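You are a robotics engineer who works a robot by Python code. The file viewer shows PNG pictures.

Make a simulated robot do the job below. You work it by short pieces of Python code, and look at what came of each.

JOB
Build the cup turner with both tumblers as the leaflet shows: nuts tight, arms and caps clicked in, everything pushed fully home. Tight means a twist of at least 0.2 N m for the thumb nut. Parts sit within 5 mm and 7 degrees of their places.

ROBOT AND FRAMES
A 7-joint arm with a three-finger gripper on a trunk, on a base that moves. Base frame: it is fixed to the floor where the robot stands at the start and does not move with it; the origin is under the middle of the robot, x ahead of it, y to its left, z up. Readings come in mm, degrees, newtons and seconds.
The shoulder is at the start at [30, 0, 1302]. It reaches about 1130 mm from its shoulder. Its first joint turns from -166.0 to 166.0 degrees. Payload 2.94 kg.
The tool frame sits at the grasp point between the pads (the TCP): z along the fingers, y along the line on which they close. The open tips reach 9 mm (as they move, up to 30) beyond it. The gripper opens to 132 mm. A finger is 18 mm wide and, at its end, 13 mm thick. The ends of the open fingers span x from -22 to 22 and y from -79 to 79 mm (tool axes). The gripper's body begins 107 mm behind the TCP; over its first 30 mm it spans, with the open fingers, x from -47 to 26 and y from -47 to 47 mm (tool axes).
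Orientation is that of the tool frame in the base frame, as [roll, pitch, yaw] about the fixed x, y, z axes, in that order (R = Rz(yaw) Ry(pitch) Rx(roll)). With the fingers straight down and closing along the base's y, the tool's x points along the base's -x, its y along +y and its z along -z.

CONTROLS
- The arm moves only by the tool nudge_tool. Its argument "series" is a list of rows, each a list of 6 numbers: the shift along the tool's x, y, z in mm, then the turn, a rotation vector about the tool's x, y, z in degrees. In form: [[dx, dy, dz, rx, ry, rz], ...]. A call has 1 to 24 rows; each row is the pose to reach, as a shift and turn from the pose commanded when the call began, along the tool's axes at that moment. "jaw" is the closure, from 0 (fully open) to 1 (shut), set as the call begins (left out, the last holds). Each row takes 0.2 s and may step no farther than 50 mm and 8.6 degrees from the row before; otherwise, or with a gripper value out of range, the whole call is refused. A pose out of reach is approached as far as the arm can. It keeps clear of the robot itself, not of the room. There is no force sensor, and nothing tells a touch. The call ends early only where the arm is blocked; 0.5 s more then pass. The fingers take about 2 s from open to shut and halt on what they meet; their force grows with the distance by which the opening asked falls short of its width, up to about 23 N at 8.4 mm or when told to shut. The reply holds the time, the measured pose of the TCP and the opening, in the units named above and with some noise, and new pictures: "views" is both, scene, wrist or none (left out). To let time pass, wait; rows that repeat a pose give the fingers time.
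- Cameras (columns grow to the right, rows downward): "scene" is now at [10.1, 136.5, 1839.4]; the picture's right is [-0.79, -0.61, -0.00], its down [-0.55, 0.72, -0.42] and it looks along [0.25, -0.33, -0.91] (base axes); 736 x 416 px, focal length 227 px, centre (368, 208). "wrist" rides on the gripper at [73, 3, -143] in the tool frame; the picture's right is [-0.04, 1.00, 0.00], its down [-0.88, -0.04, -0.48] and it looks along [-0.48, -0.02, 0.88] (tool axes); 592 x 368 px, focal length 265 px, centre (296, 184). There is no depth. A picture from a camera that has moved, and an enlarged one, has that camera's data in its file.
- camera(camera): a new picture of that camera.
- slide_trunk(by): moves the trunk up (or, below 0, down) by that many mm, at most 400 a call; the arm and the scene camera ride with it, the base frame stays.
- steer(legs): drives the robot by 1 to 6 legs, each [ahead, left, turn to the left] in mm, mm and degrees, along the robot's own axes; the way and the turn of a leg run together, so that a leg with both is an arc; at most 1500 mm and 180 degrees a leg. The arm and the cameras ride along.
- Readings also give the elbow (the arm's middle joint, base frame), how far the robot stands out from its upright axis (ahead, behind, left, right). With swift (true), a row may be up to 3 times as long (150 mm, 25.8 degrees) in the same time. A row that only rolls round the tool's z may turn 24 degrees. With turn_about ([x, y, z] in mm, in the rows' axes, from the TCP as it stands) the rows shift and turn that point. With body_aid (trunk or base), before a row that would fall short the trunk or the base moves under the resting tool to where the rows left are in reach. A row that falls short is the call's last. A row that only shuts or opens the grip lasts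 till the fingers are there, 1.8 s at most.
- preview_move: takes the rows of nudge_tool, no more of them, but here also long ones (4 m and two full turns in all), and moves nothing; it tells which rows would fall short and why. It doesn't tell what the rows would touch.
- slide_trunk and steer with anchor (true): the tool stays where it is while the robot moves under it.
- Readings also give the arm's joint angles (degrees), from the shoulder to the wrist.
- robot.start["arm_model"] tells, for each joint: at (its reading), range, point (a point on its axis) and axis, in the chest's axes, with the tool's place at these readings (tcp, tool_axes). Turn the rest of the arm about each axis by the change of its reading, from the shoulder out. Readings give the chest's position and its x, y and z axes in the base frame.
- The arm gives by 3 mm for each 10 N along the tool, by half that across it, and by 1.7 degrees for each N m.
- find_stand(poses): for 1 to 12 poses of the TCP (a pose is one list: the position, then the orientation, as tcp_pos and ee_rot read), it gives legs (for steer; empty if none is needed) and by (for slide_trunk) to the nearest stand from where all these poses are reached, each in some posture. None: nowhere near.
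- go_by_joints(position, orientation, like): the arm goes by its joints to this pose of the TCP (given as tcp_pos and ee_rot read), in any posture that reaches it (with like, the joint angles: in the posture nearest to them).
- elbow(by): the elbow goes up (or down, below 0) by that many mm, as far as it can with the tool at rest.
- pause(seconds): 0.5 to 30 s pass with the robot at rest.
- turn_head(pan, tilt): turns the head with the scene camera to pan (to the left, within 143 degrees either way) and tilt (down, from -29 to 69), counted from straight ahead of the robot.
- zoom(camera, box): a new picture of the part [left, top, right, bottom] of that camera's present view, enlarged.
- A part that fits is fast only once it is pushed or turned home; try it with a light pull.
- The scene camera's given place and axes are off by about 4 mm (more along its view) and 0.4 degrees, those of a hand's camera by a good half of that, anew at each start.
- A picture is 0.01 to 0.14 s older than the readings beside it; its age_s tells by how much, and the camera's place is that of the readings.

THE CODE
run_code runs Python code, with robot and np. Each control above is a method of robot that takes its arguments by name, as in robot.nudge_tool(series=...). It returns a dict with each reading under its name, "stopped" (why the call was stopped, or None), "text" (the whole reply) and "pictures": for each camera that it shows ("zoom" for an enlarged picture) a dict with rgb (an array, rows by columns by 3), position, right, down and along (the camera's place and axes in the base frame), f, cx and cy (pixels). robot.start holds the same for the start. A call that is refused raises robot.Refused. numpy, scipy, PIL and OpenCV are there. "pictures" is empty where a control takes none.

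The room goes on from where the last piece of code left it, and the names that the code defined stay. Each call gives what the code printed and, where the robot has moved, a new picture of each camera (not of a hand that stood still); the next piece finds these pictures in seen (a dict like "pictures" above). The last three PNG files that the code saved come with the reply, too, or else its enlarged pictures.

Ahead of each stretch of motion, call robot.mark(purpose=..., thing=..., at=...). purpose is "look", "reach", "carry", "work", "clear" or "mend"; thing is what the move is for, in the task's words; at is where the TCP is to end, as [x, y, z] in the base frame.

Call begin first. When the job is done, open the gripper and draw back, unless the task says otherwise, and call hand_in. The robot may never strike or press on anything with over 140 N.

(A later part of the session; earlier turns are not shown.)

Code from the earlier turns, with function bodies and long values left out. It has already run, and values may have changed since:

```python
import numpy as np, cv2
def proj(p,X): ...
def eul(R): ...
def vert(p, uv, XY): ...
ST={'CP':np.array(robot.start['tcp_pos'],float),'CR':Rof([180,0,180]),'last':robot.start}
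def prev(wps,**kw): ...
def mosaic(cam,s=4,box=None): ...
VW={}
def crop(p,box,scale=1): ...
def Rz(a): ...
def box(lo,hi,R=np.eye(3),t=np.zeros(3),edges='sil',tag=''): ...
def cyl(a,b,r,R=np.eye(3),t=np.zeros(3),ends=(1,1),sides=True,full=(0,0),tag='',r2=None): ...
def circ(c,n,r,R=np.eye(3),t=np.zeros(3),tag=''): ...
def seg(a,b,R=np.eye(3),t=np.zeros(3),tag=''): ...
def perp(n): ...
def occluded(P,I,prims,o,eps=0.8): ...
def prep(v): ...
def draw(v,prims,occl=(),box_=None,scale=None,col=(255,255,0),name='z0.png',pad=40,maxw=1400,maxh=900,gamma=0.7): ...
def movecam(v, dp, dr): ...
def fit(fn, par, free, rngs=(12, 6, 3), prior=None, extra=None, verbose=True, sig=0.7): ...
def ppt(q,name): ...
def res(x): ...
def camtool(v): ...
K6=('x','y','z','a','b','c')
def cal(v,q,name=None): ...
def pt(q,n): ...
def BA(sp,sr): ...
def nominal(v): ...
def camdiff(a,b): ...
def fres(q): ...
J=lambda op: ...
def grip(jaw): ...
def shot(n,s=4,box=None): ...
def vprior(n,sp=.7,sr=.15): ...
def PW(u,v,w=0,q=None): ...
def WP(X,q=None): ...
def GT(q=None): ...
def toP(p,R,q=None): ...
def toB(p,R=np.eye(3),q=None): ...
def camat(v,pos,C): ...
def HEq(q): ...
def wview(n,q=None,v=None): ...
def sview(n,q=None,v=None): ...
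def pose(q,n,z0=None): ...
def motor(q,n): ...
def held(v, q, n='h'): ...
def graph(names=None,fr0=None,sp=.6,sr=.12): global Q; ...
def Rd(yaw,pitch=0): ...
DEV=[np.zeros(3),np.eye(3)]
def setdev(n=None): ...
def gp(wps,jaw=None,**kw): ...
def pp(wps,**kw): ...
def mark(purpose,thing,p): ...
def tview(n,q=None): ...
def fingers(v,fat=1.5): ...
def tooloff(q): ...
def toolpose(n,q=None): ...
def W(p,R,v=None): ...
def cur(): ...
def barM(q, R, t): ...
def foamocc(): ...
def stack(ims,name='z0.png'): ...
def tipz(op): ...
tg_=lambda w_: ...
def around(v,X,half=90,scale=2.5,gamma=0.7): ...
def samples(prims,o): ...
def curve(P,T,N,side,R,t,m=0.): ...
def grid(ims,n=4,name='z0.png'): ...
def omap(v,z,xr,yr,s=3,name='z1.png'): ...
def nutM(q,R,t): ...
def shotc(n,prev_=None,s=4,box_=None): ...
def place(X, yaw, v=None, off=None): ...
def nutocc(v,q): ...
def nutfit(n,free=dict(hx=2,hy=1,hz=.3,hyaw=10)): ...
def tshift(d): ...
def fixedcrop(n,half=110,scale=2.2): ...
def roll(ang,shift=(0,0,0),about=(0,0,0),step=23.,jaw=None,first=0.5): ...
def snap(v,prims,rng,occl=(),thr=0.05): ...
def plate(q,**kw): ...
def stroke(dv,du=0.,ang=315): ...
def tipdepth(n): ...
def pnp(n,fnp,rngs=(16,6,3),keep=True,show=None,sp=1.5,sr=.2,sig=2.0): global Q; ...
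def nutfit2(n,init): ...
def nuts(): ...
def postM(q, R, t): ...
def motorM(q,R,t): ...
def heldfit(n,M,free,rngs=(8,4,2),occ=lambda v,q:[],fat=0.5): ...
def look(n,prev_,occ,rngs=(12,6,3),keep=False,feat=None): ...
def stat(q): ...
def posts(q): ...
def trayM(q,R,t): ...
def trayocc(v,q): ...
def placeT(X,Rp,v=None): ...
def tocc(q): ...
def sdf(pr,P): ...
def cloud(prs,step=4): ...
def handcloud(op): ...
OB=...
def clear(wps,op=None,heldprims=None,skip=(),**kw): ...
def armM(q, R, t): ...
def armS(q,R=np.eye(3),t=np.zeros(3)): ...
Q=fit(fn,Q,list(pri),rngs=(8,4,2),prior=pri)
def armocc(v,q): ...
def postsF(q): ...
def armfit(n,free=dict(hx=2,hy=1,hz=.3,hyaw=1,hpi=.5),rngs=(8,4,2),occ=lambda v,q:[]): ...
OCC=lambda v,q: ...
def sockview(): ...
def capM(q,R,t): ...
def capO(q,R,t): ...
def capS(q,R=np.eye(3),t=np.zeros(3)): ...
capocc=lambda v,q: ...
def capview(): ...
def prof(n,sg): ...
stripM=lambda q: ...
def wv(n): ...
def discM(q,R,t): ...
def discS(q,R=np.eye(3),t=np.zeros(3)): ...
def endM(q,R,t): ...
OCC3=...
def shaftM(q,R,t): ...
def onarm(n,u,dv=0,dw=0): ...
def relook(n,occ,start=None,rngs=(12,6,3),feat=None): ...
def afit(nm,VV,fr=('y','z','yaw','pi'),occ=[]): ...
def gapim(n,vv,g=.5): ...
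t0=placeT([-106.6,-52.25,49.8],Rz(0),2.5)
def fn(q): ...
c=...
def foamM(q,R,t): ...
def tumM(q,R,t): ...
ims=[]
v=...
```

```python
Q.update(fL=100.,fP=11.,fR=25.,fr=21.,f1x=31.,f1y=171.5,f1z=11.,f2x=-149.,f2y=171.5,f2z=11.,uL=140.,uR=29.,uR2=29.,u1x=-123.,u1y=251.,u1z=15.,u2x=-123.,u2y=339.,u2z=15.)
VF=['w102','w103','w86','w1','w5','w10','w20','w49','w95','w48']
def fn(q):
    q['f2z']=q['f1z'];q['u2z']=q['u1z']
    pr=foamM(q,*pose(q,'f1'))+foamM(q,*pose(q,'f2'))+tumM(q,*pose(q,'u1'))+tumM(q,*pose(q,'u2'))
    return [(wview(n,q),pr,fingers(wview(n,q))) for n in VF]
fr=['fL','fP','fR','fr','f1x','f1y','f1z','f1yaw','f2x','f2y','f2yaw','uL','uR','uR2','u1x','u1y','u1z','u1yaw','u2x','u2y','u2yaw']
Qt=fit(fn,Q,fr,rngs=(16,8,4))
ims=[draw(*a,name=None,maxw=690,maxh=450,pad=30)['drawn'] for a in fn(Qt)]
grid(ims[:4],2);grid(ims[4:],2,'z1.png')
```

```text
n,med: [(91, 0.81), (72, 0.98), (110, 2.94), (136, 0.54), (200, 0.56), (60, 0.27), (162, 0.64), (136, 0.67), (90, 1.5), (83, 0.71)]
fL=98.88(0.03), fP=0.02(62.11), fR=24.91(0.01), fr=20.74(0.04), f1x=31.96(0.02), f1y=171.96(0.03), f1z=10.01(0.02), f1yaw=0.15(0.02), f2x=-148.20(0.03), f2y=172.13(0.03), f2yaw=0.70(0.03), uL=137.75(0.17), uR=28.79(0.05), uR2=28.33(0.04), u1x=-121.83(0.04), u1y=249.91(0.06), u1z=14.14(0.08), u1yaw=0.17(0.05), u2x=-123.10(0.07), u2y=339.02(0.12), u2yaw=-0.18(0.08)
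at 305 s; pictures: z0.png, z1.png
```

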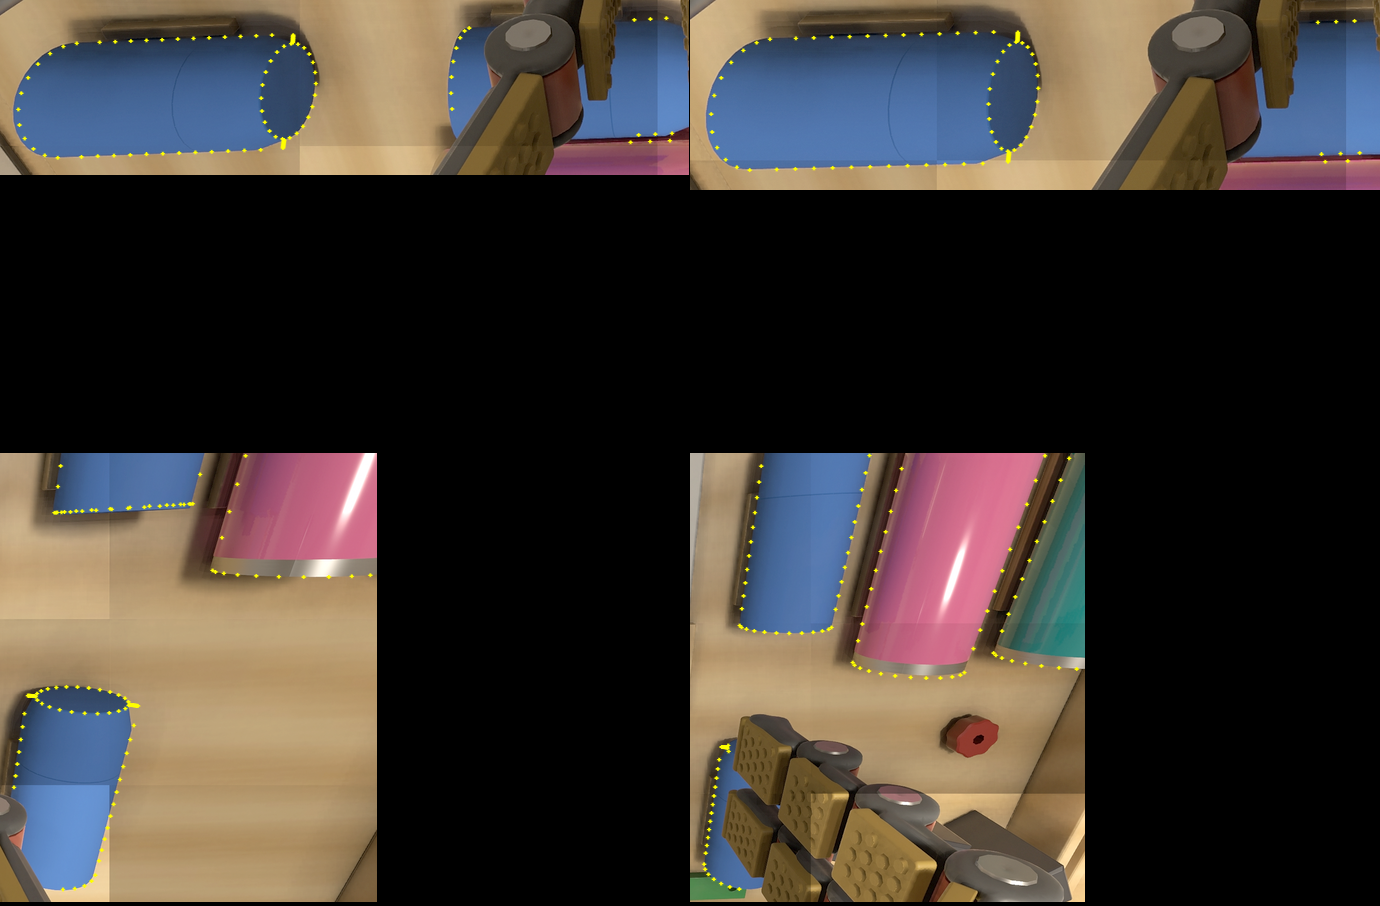

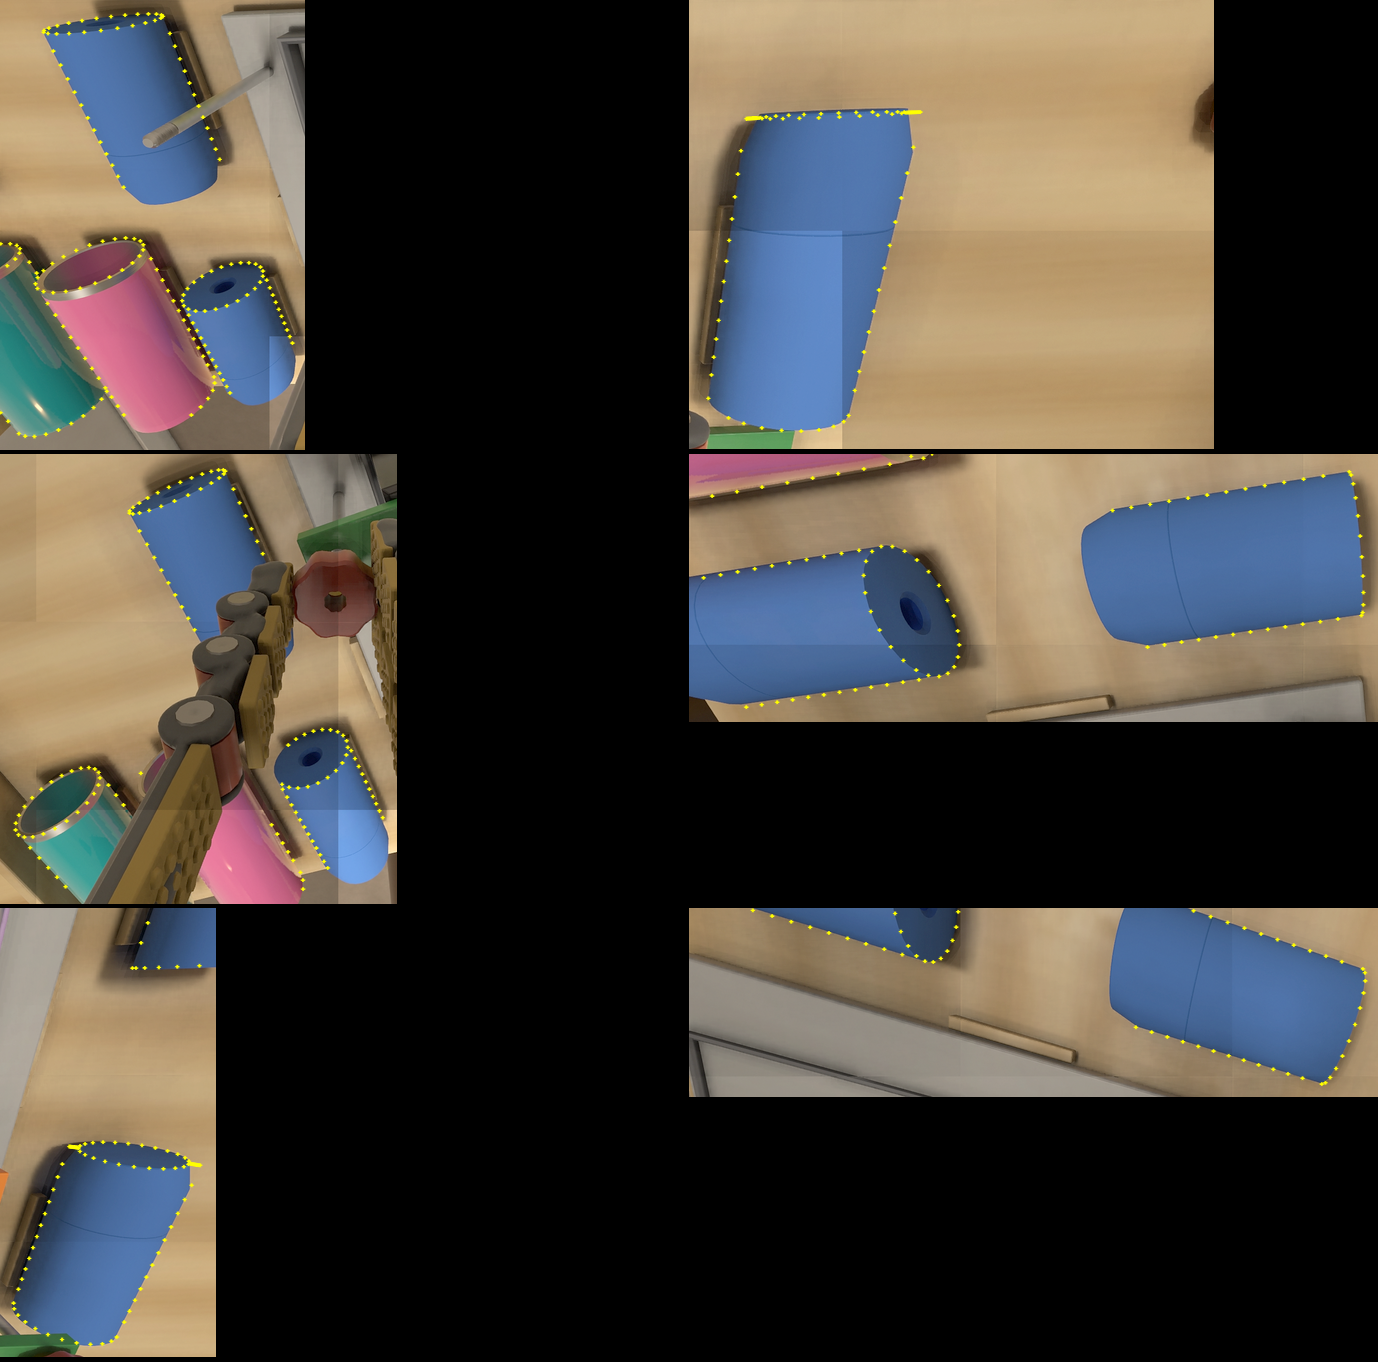

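```python
def foamM(q,R,t):
    L=q['fL'];return [cyl([-L+q['fP'],0,0],[0,0,0],q['fR'],R,t,ends=(0,1),full=(0,1)),cyl([-L,0,0],[-L+q['fP'],0,0],q['fr'],R,t,ends=(1,0),full=(1,0),r2=q['fR'])]
Q.update({k_:Qt[k_] for k_ in fr});Q.update(fP=10.,fL=100.,f2yaw=0.,fh=7.7)
def fn(q):
    q['f2z']=q['f1z'];q['u2z']=q['u1z']
    pr=foamM(q,*pose(q,'f1'))+foamM(q,*pose(q,'f2'))+tumM(q,*pose(q,'u1'))+tumM(q,*pose(q,'u2'))
    return [(wview(n,q),pr,fingers(wview(n,q))) for n in VF]
fr2=[f for f in fr if f!='fP']+[n+k_ for n in VF for k_ in 'xy']
Qt=fit(fn,Q,fr2,rngs=(8,4,2),prior={n+k_:.5 for n in VF for k_ in 'xy'})
v=wview('w49',Qt);R,t=pose(Qt,'f1')
a=draw(v,foamM(Qt,R,t)+[circ([-x,0,0],[1,0,0],25.1,R,t) for x in (60,65,70)],name=None,maxw=690,maxh=450)['drawn']
R,t=pose(Qt,'f2')
b=draw(v,foamM(Qt,R,t)+[circ([.1,0,0],[1,0,0],x,R,t) for x in (6,8)],name=None,maxw=690,maxh=450)['drawn']
v=wview('w5',Qt);R,t=pose(Qt,'u1')
c=draw(v,tumM(Qt,R,t)+[circ([.1,0,0],[1,0,0],x,R,t) for x in (25.5,)],name=None,maxw=690,maxh=650)['drawn']
v=wview('w20',Qt);R,t=pose(Qt,'u2')
d=draw(v,tumM(Qt,R,t)+[circ([.1,0,0],[1,0,0],x,R,t) for x in (25.5,)],name=None,maxw=690,maxh=650)['drawn']
grid([a,b,c,d],2)
```

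```text
n,med: [(102, 0.49), (92, 0.47), (108, 0.49), (118, 0.32), (198, 0.31), (76, 0.46), (129, 0.35), (126, 0.19), (89, 0.41), (74, 0.25)]
fL=99.77(0.10), fR=24.85(0.03), fr=20.74(0.03), f1x=32.11(0.20), f1y=171.29(0.20), f1z=10.87(0.24), f1yaw=-0.12(0.02), f2x=-147.50(0.17), f2y=171.49(0.21), f2yaw=-0.03(0.03), uL=138.10(0.20), uR=28.73(0.06), uR2=28.42(0.04), u1x=-122.37(0.17), u1y=249.12(0.26), u1z=14.39(0.24), u1yaw=-0.11(0.05), u2x=-122.34(0.18), u2y=338.64(0.34), u2yaw=-0.16(0.08), w102x=0.06(0.23), w102y=0.31(0.18), w103x=0.81(0.21), w103y=0.37(0.18), w86x=0.59(0.17), w86y=0.39(0.16), w1x=0.95(0.19), w1y=-0.18(0.16), w5x=-0.15(0.22), w5y=-1.64(0.18), w10x=1.04(0.16), w10y=0.16(0.16), w20x=0.23(0.22), w20y=1.11(0.17), w49x=1.69(0.19), w49y=1.65(0.21), w95x=0.10(0.17), w95y=-0.62(0.19), w48x=0.47(0.17), w48y=2.07(0.21)
at 305 s; pictures: z0.png
```

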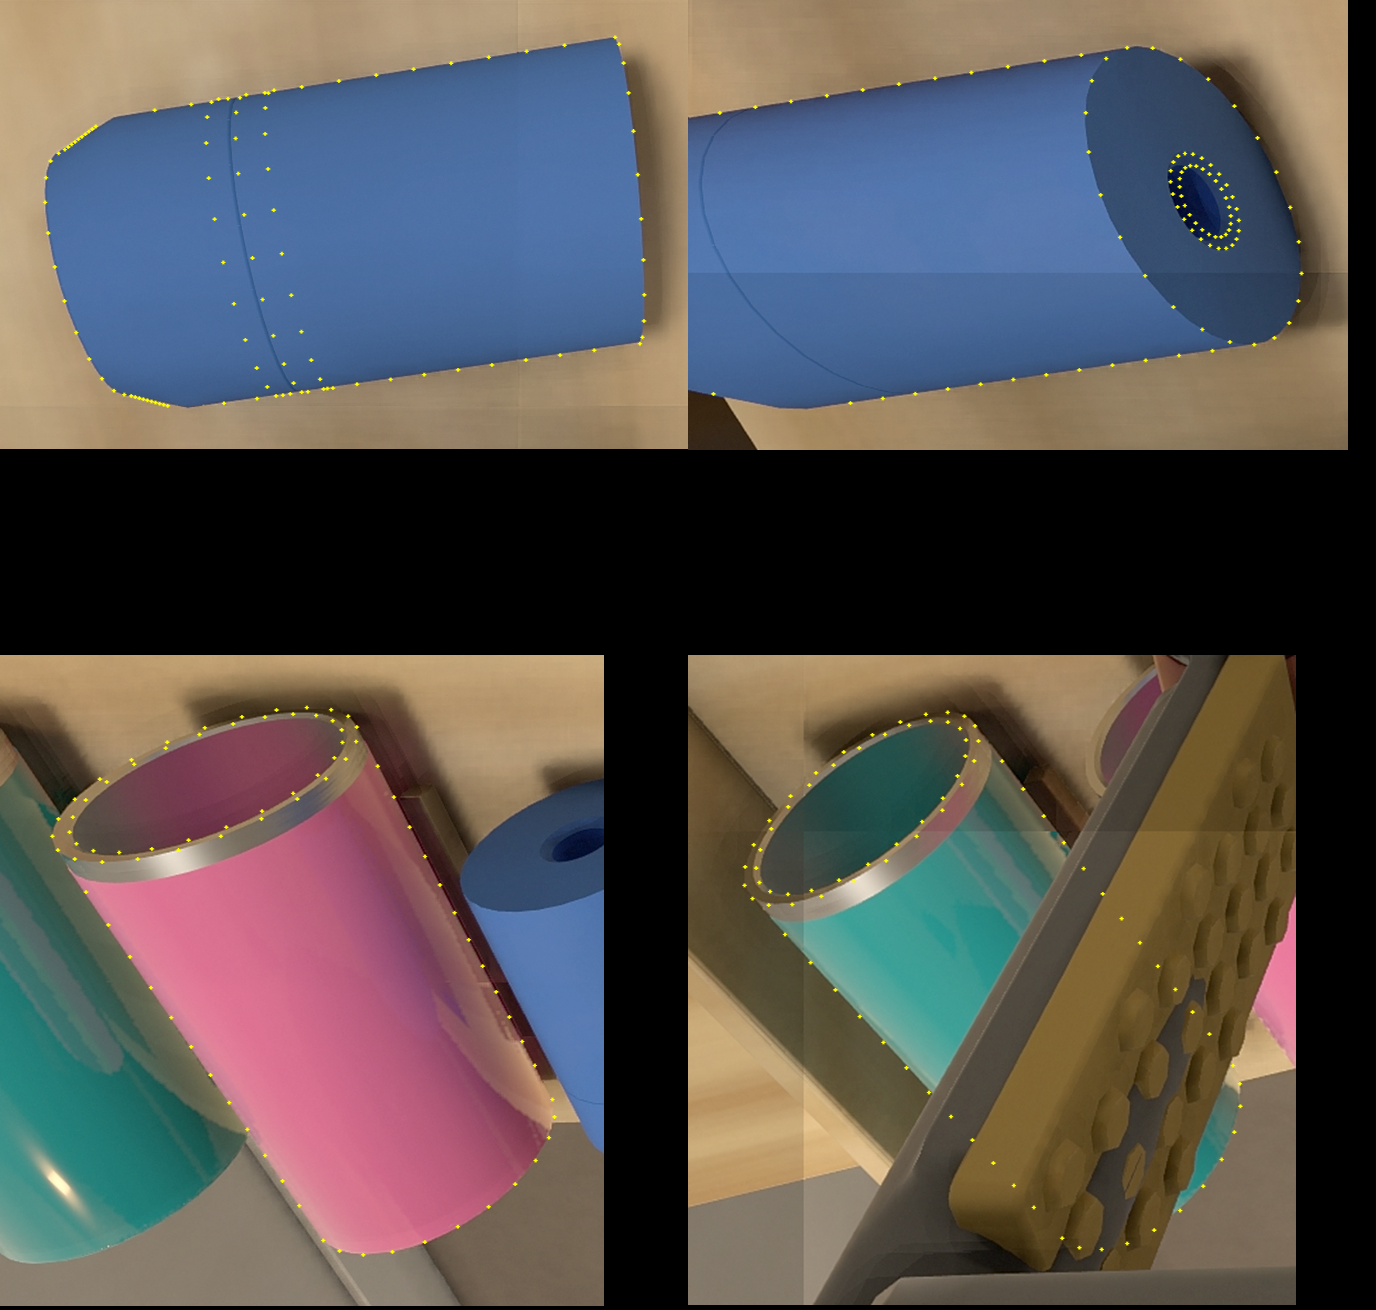

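```python
Q.update({k_:Qt[k_] for k_ in fr if k_!='fP'});Q['f2z']=Q['f1z'];Q['u2z']=Q['u1z']
def foamS(q,R=np.eye(3),t=np.zeros(3)): return [cyl([-100,0,0],[0,0,0],25,R,t)]
def tumS(q,R=np.eye(3),t=np.zeros(3)): return [cyl([-139,0,0],[0,0,0],28.6,R,t)]
OB['foam1']=foamS(Q,*pose(Q,'f1'));OB['foam2']=foamS(Q,*pose(Q,'f2'));OB['pink']=tumS(Q,*pose(Q,'u1'));OB['teal']=tumS(Q,*pose(Q,'u2'))
print(ST['last']['text'])
for u in (-280,-330):
    for vv in (52,-52):
        print(u,vv,toB([u,vv,65])[0]);pp([(np.array([-200,vv,130.]),Rd(180)),(np.array([u,vv,65.]),Rd(180))])
def bp(p,yaw=180):
    a=W(np.array(p,float),Rd(yaw));return [float(x) for x in list(a[0])+list(eul(a[1]))]
print(robot.find_stand(poses=[bp([-330,52,65]),bp([-330,-52,65]),bp([-18,171,26]),bp([-190,339,30])])['text'])
```

```text
time: 304.7
tcp_pos: [420.2, -279.3, 913.3]
ee_rot: [-180.0, -0.2, -104.8]
opening: 17.6
joint angles: [35.6, 23.7, 40.9, 97.6, -0.6, 17.4, -110.3]
elbow: [282.5, -177.9, 1566.8]
joints allow a turn about the tool's z of: [280.0, -60.0]
trunk travel left (down, up): [-366.0, 174.0]
robot x, y, heading: [1.7, 0.0, -0.2]
stands out: [485.0, 270.0, 270.0, 373.0]
chest position: [4.2, -1.8, 1302.6]
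chest axes: [[1.0, 0.0, -0.0039], [0.0, 1.0, 0.0016], [0.0039, -0.0016, 1.0]]
head pan, tilt: [-52.4, 65.2]
-280 52 [ 281.48 -135.43  890.71]
15 every row is in reach
-280 -52 [ 254.95 -235.99  890.66]
15 every row is in reach
-330 52 [ 233.14 -122.67  890.66]
16 would fall short: row 16 (row 16: the arm would meet the robot's body; short by 13.0 mm and 0.0 degrees; the last pose is in reach with the trunk moved by -100.0 mm; with body_aid the robot looks for a place from which the rows are in reach)
-330 -52 [ 206.6  -223.23  890.6 ]
16 every row is in reach
legs: [[0.0, 75.0, 0.0]]
by: 0.0
at 305 s; pictures: scene, wrist
```

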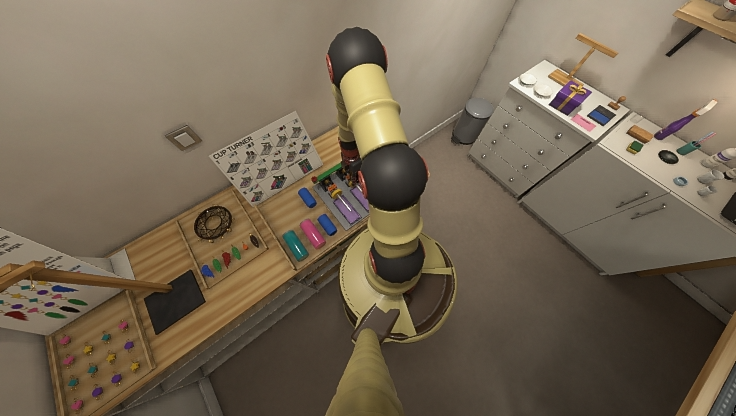

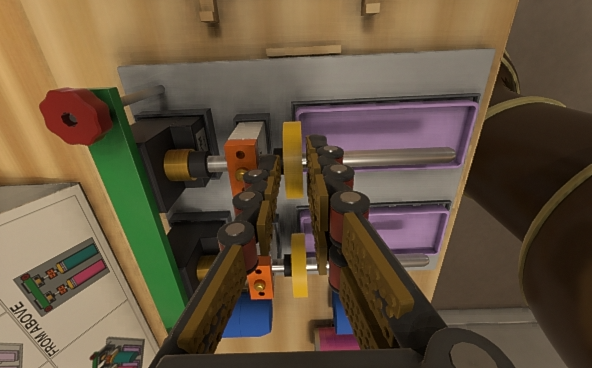

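```python
OB['rails']=[box([x0,vv-dv,-14],[x1,vv+dv,-4]) for x0,x1,vv,dv in [(-50,14,171.3,28),(-230,-165,171.5,28),(-235,-150,249.1,32),(-235,-150,338.6,32)]]
p0=cur()[0]
g=np.array([Q['f2x']-50,Q['f2y'],26.])
w1=[(p0+[0,0,30],Rd(270),14)]
w2=[(np.array([-105,20,126.]),Rd(240),40),(g+[103,0,75],Rd(180),40)]
clear(w1,op=17.6);clear(w1+w2,op=58,blend=0,skip=('discR','capR','posts','armR'))
mark('clear','second disc',p0+[0,0,30])
r=gp(w1)
setdev(None)
mark('reach','first foam insert',g)
r=gp(w2,jaw=J(58),blend=20)
before=dict(r)
print({k_:r[k_] for k_ in r if k_ not in('text','pictures')})
```

```text
rows 4 near: {('hand', 'posts'): (8.3, 0.5), ('hand', 'armR'): (4.6, 0.5), ('hand', 'capR'): (2.5, 1.0), ('hand', 'discR'): (2.2, 0.5)}
rows 15 near: {}
t=305.9 rows=4 tcp=[ 420.2 -279.6  944. ] rot=[-180.0, -0.2, -104.8] err=[-1.65  0.4   1.57] rerr=[-0.11  0.09 -0.03] open=17.6 q=[35.6, 20.3, 39.7, 99.6, -0.6, 20.0, -110.3] stopped=None
t=309.9 rows=13 tcp=[489.7 -66.6 928.1] rot=[-180.0, 0.0, 165.1] err=[-2.22  1.09  1.1 ] rerr=[-0.01  0.07 -0.12] open=57.5 q=[8.5, 20.4, 41.6, 100.4, 0.3, 17.4, 6.1] stopped=None
{'stopped': None, 'time': 309.9, 'tcp_pos': [489.7, -66.6, 928.1], 'ee_rot': [-180.0, 0.0, 165.1], 'opening': 57.5, 'joint angles': [8.5, 20.4, 41.6, 100.4, 0.3, 17.4, 6.1], 'elbow': [321.2, -44.6, 1577.8], "joints allow a turn about the tool's z of": [160.0, -170.0], 'trunk travel left (down, up)': [-366.0, 174.0], 'robot x, y, heading': [1.7, 0.0, -0.2], 'stands out': [545.0, 270.0, 270.0, 270.0], 'chest position': [6.7, 0.1, 1300.3], 'chest axes': [[1.0, 0.0, -0.0044], [0.0, 1.0, -0.0003], [0.0044, 0.0003, 1.0]], 'head pan, tilt': [-52.4, 65.2]}
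at 310 s; pictures: scene, wrist
```

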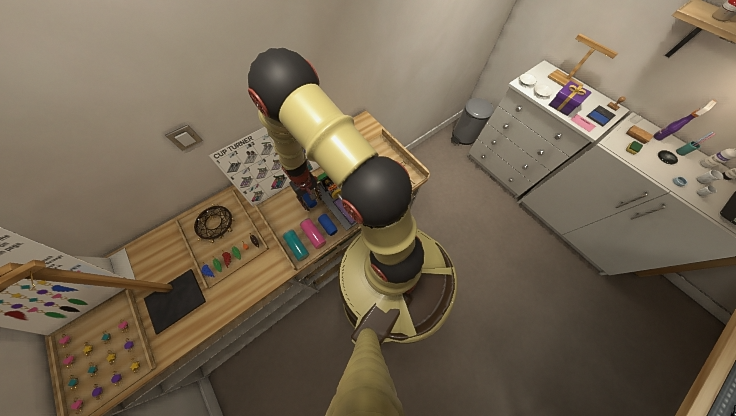

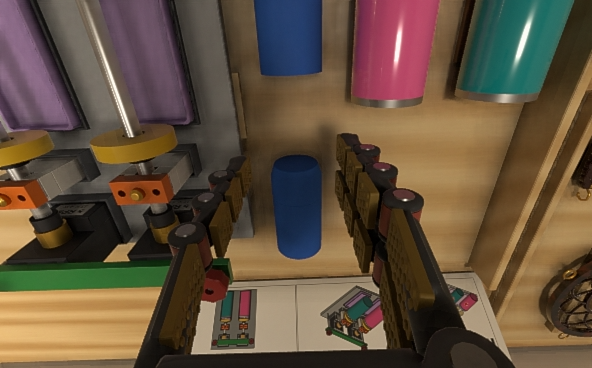

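```python
OCC4=lambda v,q:tocc(q)+posts(q)+OB['armL']+OB['armR']+OB['capL']+OB['capR']+OB['discL']+OB['discR']
look('w114',None,OCC4)
r=robot.steer(legs=[[-99.5,26.3,0]])
print(r['text'])
after=dict(r)
grid([(255*(crop(VW['w114'],[780,1100,2000,1472],1.1)['rgb']/255.)**.7).astype(np.uint8)],1)
```

```text
n,med: [(315, 0.34)]
w114x=0.94(0.27), w114y=-1.02(0.12), w114z=-0.67(0.36), w114a=-0.01(0.08), w114b=0.03(0.08), w114c=-0.25(0.05)
time: 311.5
tcp_pos: [387.3, -40.1, 929.0]
ee_rot: [-180.0, 0.1, 165.1]
opening: 57.5
joint angles: [8.5, 20.2, 41.6, 100.5, 0.3, 17.3, 6.1]
elbow: [219.7, -12.5, 1581.6]
trunk travel left (down, up): [-366.0, 174.0]
robot x, y, heading: [-100.7, 23.3, -0.0]
stands out: [542.0, 295.0, 270.0, 270.0]
chest position: [-96.1, 28.0, 1299.8]
chest axes: [[1.0, -0.0001, -0.0031], [0.0001, 1.0, -0.0006], [0.0031, 0.0006, 1.0]]
head pan, tilt: [-52.4, 65.2]
at 312 s; pictures: scene, wrist, z0.png
```

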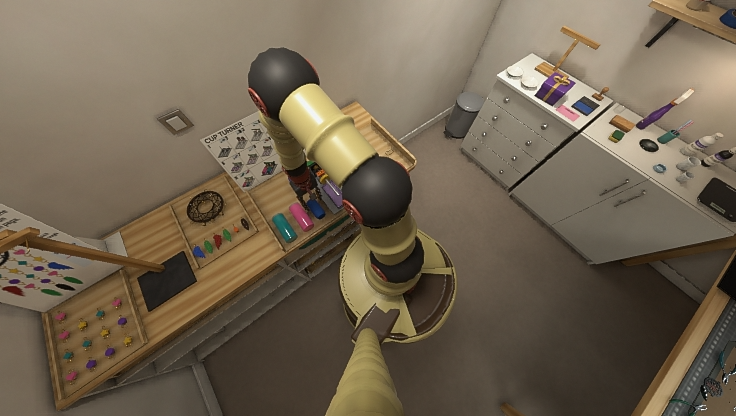

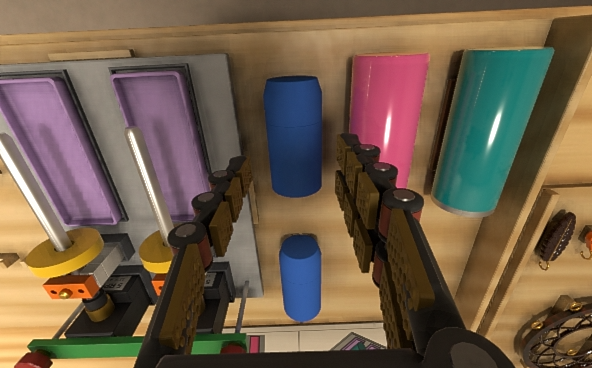

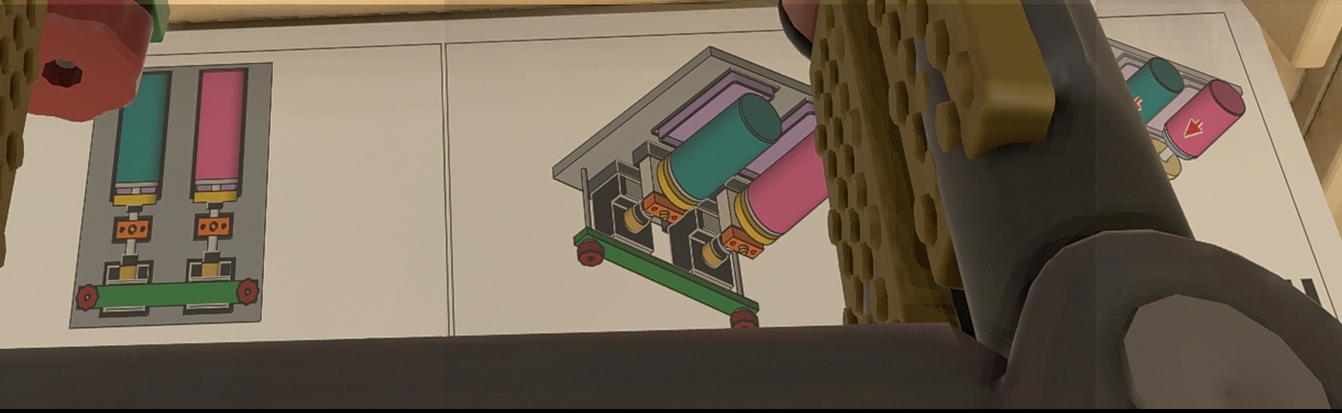

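```python
ST['CP']=ST['CP']+np.array([-102.5,26.8,0]);ST['last']=after
look('w115','w114',OCC4,rngs=(16,8,4,2))
def fn(q):
    v=wview('w115',q);return [(v,foamM(q,*pose(q,'f1'))+foamM(q,*pose(q,'f2'))+tumM(q,*pose(q,'u1'))+tumM(q,*pose(q,'u2')),fingers(v))]
Qt=fit(fn,Q,['f1x','f1y','f2x','f2y','f2yaw','u1x','u1y','u1yaw','u2x','u2y','u2yaw','uL'],rngs=(10,5,2))
v=wview('w115');c=draw(v,fn(Qt)[0][1]+plate(Q)+stat(Q),fingers(v)+OCC4(v,Q),box_=[0,100,2368,1472])
```

```text
n,med: [(220, 0.2)]
w115x=1.68(0.29), w115y=-0.64(0.24), w115z=0.90(0.63), w115a=0.09(0.14), w115b=-0.07(0.10), w115c=-0.20(0.05)
n,med: [(226, 0.28)]
f1x=32.34(0.08), f1y=170.89(0.04), f2x=-147.42(0.03), f2y=171.32(0.05), f2yaw=-0.15(0.04), u1x=-121.57(0.12), u1y=248.89(0.13), u1yaw=-0.32(0.07), u2x=-121.89(0.08), u2y=339.12(0.09), u2yaw=-0.18(0.06), uL=138.42(0.10)
at 312 s; pictures: z0.png
```

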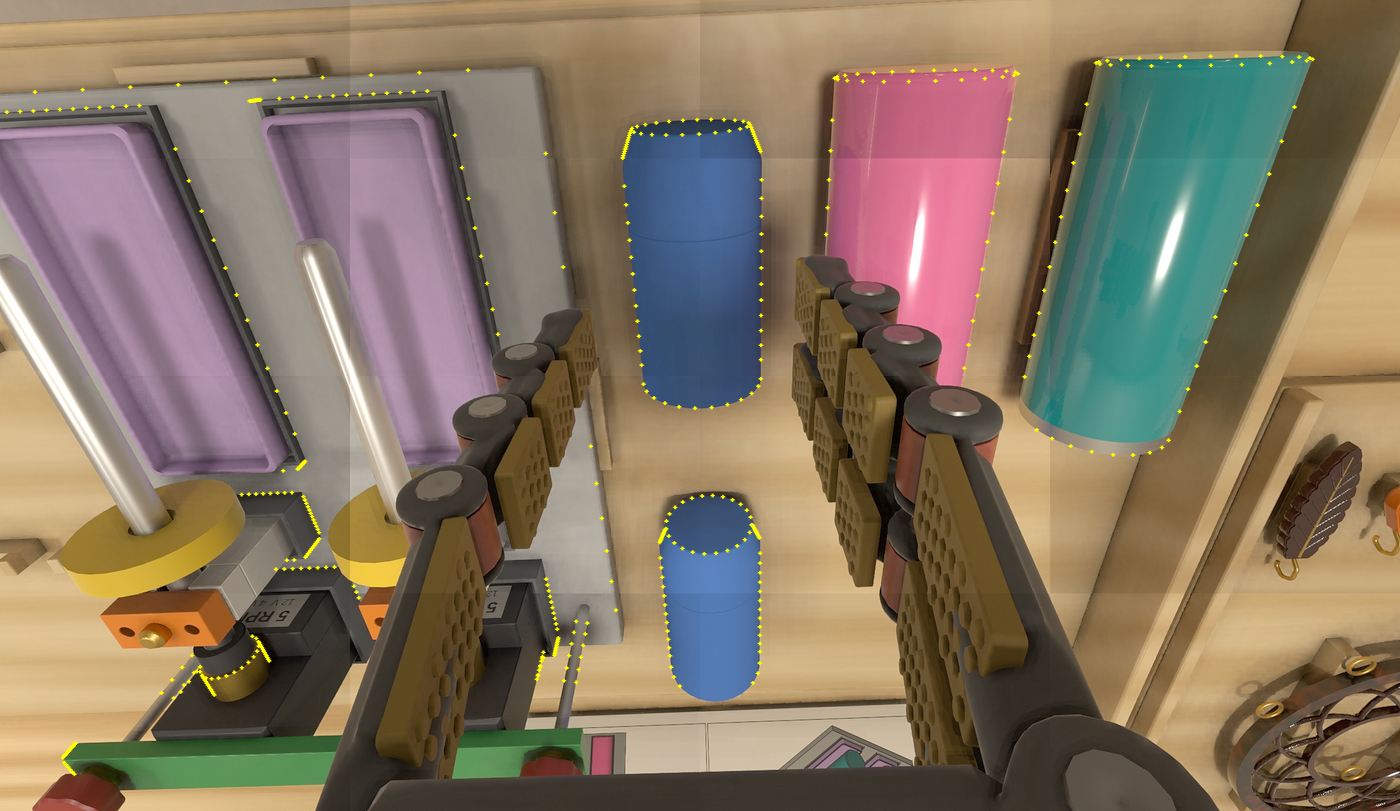

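```python
Q.update({k_:Qt[k_] for k_ in ['f1x','f1y','f2x','f2y','f2yaw','u1x','u1y','u1yaw','u2x','u2y','u2yaw']})
setdev('w115');DEV[0][2]=.2
g=np.array([Q['f2x']-50,Q['f2y'],25.])
wps=[(g+[0,0,42],Rd(180),25),(g,Rd(180),14)]
b=clear(wps,op=57.5,blend=5)
if min(x[0] for x in b.values())>2:
    mark('reach','first foam insert',g)
    r=gp(wps,blend=5)
    shotc('w116','w115')
    def fn(q):
        v=wview('w116',q);return [(v,foamM(q,*pose(q,'f2')),fingers(v,0))]
    Qt=fit(fn,Q,['f2x','f2y','f2yaw','f2z'],rngs=(12,6,3))
    v=wview('w116');print(v['tp']);c=draw(v,foamM(Qt,*pose(Qt,'f2')),fingers(v,0),pad=150,maxh=700)
```

```text
rows 6 near: {('hand', 'foam2'): (3.6, 5.5), ('hand', 'pink'): (3.9, 6.0), ('hand', 'rails'): (4.3, 6.0), ('hand', 'slab'): (11.9, 6.0)}
t=313.0 rows=6 tcp=[391.6 -40.2 852.5] rot=[-180.0, -0.1, 165.1] err=[0.6  0.33 1.83] rerr=[ 0.08  0.08 -0.32] open=57.5 q=[8.4, 29.3, 44.5, 94.4, 0.4, 11.6, 6.1] stopped=None
n,med: [(79, 0.29)]
f2x=-148.99(0.03), f2y=171.37(0.04), f2yaw=0.04(0.03), f2z=12.10(0.07)
[-197.42  171.32   25.7 ]
at 313 s; pictures: scene, wrist, z0.png
```

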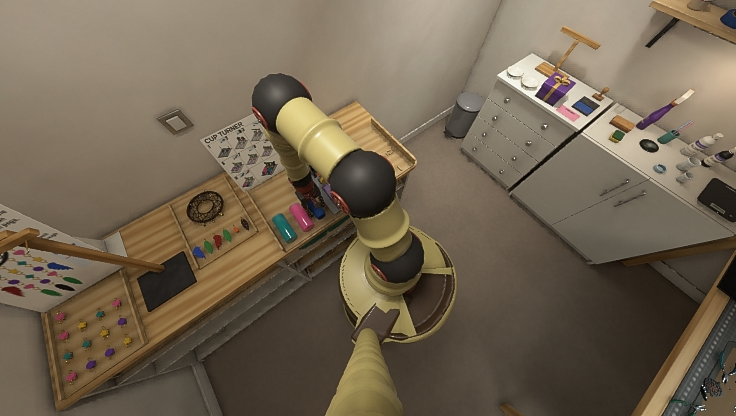

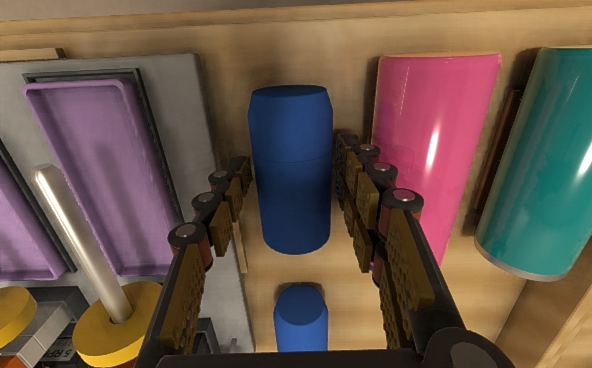

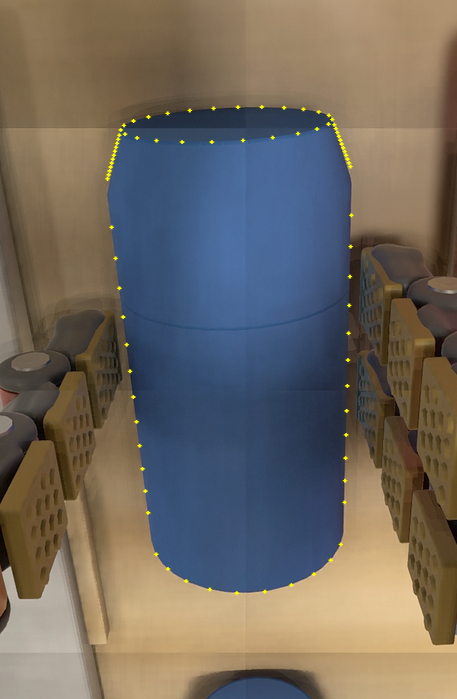

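```python
r=grip(1.0)
shotc('w117','w115')
Q.update(hx=-48.5,hy=0,hz=-13.6,hyaw=180,hro=0,hpi=0)
Qt=heldfit('w117',foamM,dict(hx=2,hy=1,hz=1,hyaw=1,hpi=1),fat=0)
Q.update({k_:Qt[k_] for k_ in ('hx','hy','hz','hyaw','hpi')})
OB.pop('foam2',None)
p0=cur()[0]
wps=[(p0+[0,0,42],Rd(180),20),placeT([-243,105,58],Rz(0),45),placeT([-243,-46,53],Rz(0),45),placeT(onarm('aR',-229),Rz(-.16),12)]
b=clear(wps,heldprims=foamS(Q),blend=25,skip=('floor','rails'));pp(wps,blend=25)
v=wview('w117');c=draw(v,foamM(Qt,*held(v,Qt)),fingers(v,0),pad=100,maxh=600)
```

```text
t=314.3 rows=1 tcp=[391.8 -40.  852.2] rot=[-180.0, -0.2, 165.2] err=[0.8  0.53 1.53] rerr=[ 0.1   0.17 -0.22] open=48.8 q=[8.3, 29.5, 44.5, 94.3, -0.1, 11.7, 6.7] stopped=None
n,med: [(69, 0.23)]
hx=-48.13(0.03), hy=0.15(0.04), hz=-13.79(0.08), hyaw=179.96(0.03), hpi=-0.16(0.07)
held at [-149.29  171.17   11.91] [ 0.   -0.16 -0.04] tool [-197.42  171.32   25.7 ]
rows 11 near: {('hand', 'pink'): (9.6, 0.5), ('part', 'trayR'): (9.5, 11.0)}
11 every row is in reach
at 314 s; pictures: scene, wrist, z0.png
```

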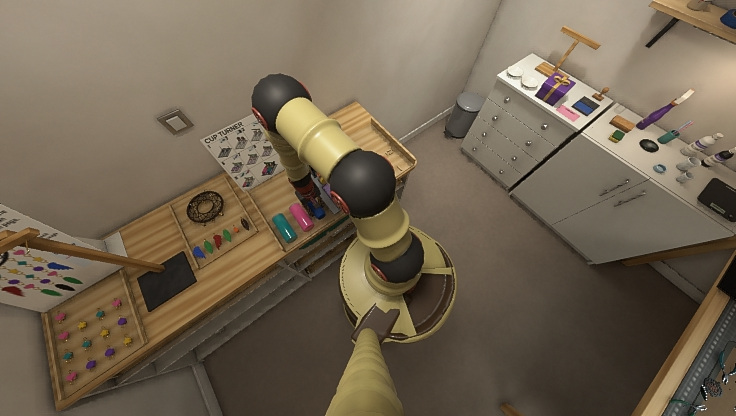

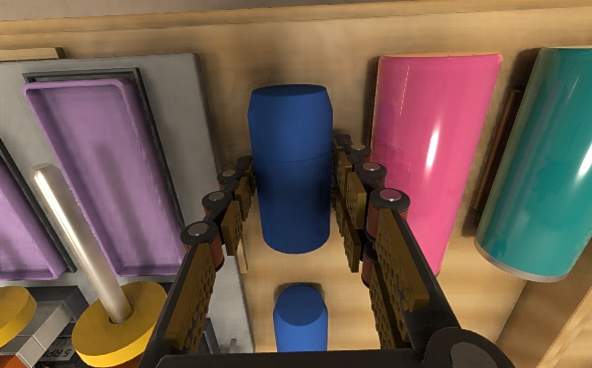

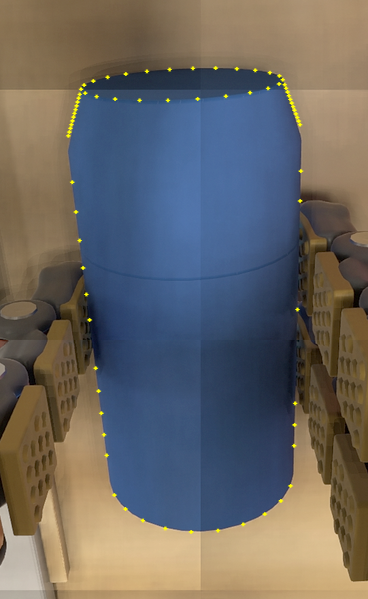

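```python
wps[-1]=placeT(onarm('aR',-231),Rz(-.16),12)
mark('carry','first foam insert',placeT(onarm('aR',-157),Rz(-.16))[0])
r=gp(wps,blend=25)
OCC5=lambda M,extra=[]:(lambda v,q:OCC4(v,q)+M(q,*held(v,q))+extra)
look('w118','w115',OCC5(foamS),rngs=(16,8,4,2))
Qt=heldfit('w118',foamM,dict(hx=2,hy=1,hz=1,hyaw=1,hpi=1),fat=0)
v=wview('w118');c=draw(v,foamM(Qt,*held(v,Qt))+shaftM(Q,*pose(Q,'aR'))+shaftM(Q,*pose(Q,'aL'))+plate(Q)+stat(Q),fingers(v,0)+OB['discR']+OB['discL'],box_=[600,250,2200,1472])
```

```text
t=317.5 rows=11 tcp=[ 255.8 -236.3  889.1] rot=[-180.0, -0.3, 165.2] err=[ 0.69 -1.07  0.02] rerr=[ 0.09  0.11 -0.1 ] open=48.8 q=[38.8, 21.1, 45.9, 103.2, -0.7, 9.8, -23.3] stopped=None
n,med: [(75, 0.23)]
w118x=1.90(0.24), w118y=0.51(0.50), w118z=-0.85(0.57), w118a=0.07(0.13), w118b=-0.05(0.16), w118c=-0.40(0.13)
n,med: [(66, 0.23)]
hx=-48.16(0.03), hy=0.14(0.04), hz=-13.75(0.08), hyaw=179.97(0.03), hpi=-0.17(0.06)
held at [-230.76  -50.86   48.67] [-0.02  0.02 -0.34] tool [-278.87  -50.46   62.58]
at 318 s; pictures: scene, wrist, z0.png
```

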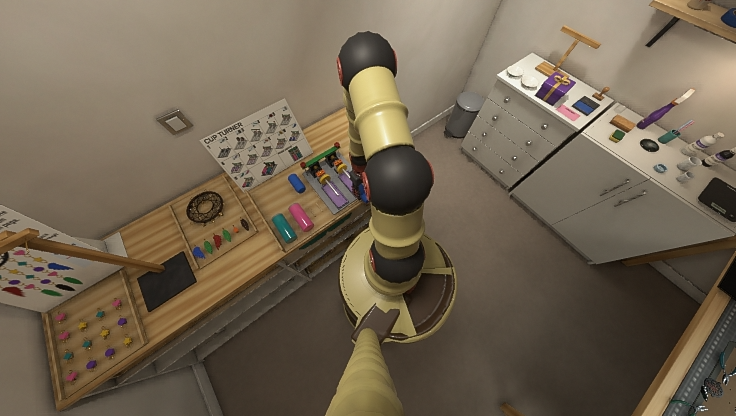

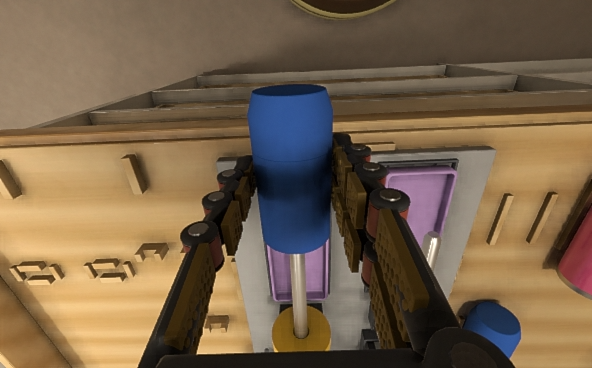

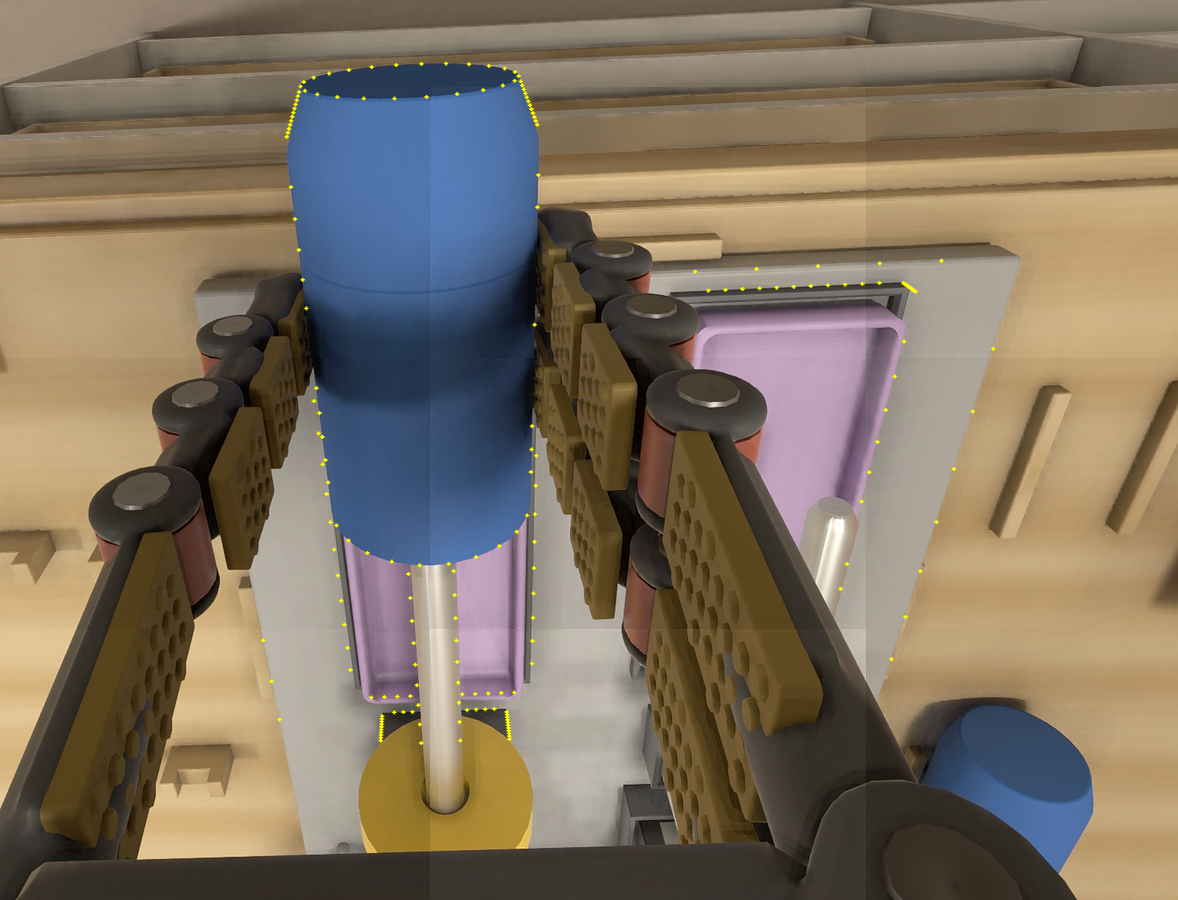

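```python
def rodM(q,n):
    R,t=pose(q,n);L=q['aL']
    return [cyl([-L+q['aP'],0,0],[-82,0,0],q['as'],R,t,ends=(0,0)),cyl([-L,0,0],[-L+q['aP'],0,0],q['ae'],R,t,ends=(1,0),r2=q['as'])]
def discF(q,n): return [cyl([-6,0,0],[6,0,0],28,*pose(q,n))]
def pnp2(n,feat,occ,rngs=(6,3,2),prior=None):
    def fn(q):
        v=wview(n,q);return [(v,plate(q)+feat(q),fingers(v)+nuts()+occ(v,q))]
    pr={n+k_:(Q[n+k_],2.) for k_ in 'xyz'};pr.update({n+k_:(0.,.3) for k_ in 'abc'})
    q=fit(fn,Q,[n+k_ for k_ in K6],rngs=rngs,prior=pr);Q.update({n+k_:q[n+k_] for k_ in K6});return fn(Q)[0]
Q.update(dLx=-107.3,dLy=51.1,dRy=-52.1)
a=pnp2('w118',lambda q:stat(q)+rodM(q,'aL')+rodM(q,'aR')+discF(q,'dL')+discF(q,'dR')+foamM(q,*pose(q,'f1')),lambda v,q:tocc(q)+posts(q)+foamS(q,*held(v,q)))
v=wview('w118');print(held(v,Qt)[1],eul(held(v,Qt)[0]),onarm('aR',-231))
c=draw(*a,box_=[600,250,2200,1472],maxh=700)
```

```text
n,med: [(136, 0.29)]
w118x=2.27(0.06), w118y=-0.78(0.06), w118z=-0.76(0.11), w118a=0.30(0.03), w118b=0.06(0.03), w118c=-0.10(0.02)
[-230.41  -51.85   48.67] [ 0.21  0.13 -0.05] [-231.    -51.85   49.7 ]
at 318 s; pictures: z0.png
```

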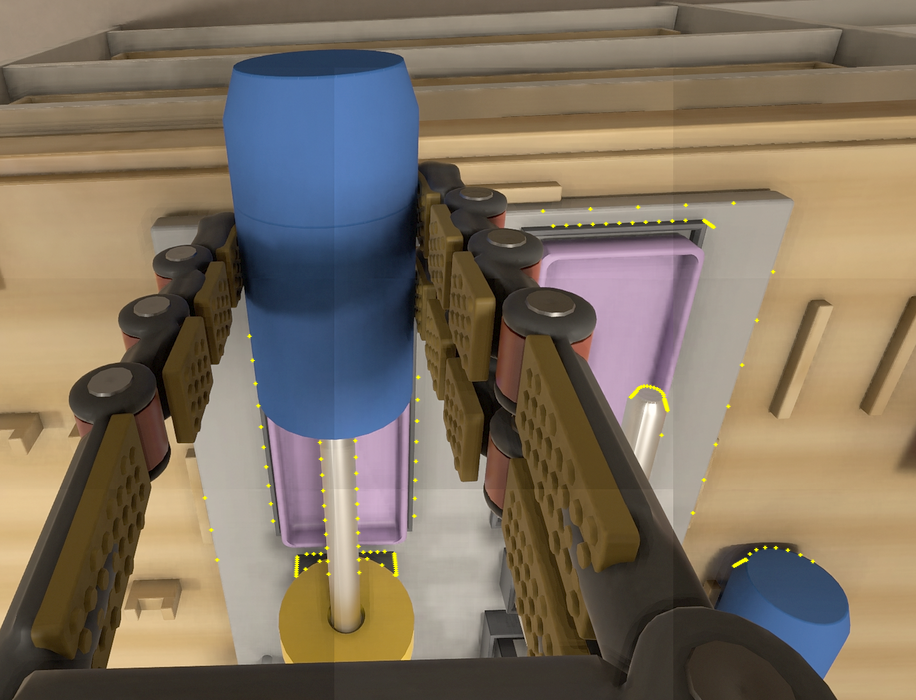

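```python
Q.update({k_:Qt[k_] for k_ in ('hx','hy','hz','hyaw','hpi')})
setdev('w118')
RR=Rz(-.16)
r=gp([placeT(onarm('aR',-226),RR,4),placeT(onarm('aR',-214),RR,5),placeT(onarm('aR',-190),RR,9)],blend=1)
FE=lambda q:stat(q)+rodM(q,'aL')+rodM(q,'aR')+discF(q,'dL')+discF(q,'dR')+foamM(q,*pose(q,'f1'))
shotc('w119','w118')
a=pnp2('w119',FE,lambda v,q:tocc(q)+posts(q)+foamS(q,*held(v,q)),rngs=(16,8,4,2))
Qt=heldfit('w119',foamM,dict(hx=2,hy=1,hz=1,hyaw=1,hpi=1),fat=0)
c=draw(*a,box_=[600,250,2200,1472],maxh=700)
```

```text
t=319.4 rows=8 tcp=[ 294.5 -245.5  890.9] rot=[179.9, -0.3, 165.2] err=[0.35 0.   0.84] rerr=[0.42 0.15 0.01] open=48.8 q=[36.7, 24.0, 43.7, 98.7, -0.4, 13.7, -21.5] stopped=None
n,med: [(213, 0.67)]
w119x=2.69(0.05), w119y=-0.34(0.04), w119z=-0.46(0.08), w119a=0.39(0.02), w119b=0.33(0.03), w119c=-0.14(0.01)
n,med: [(65, 0.24)]
hx=-48.15(0.03), hy=0.15(0.05), hz=-13.72(0.08), hyaw=179.96(0.03), hpi=-0.20(0.06)
held at [-189.67  -51.54   49.81] [ 0.09  0.24 -0.2 ] tool [-237.71  -51.27   63.9 ]
at 319 s; pictures: scene, wrist, z0.png
```

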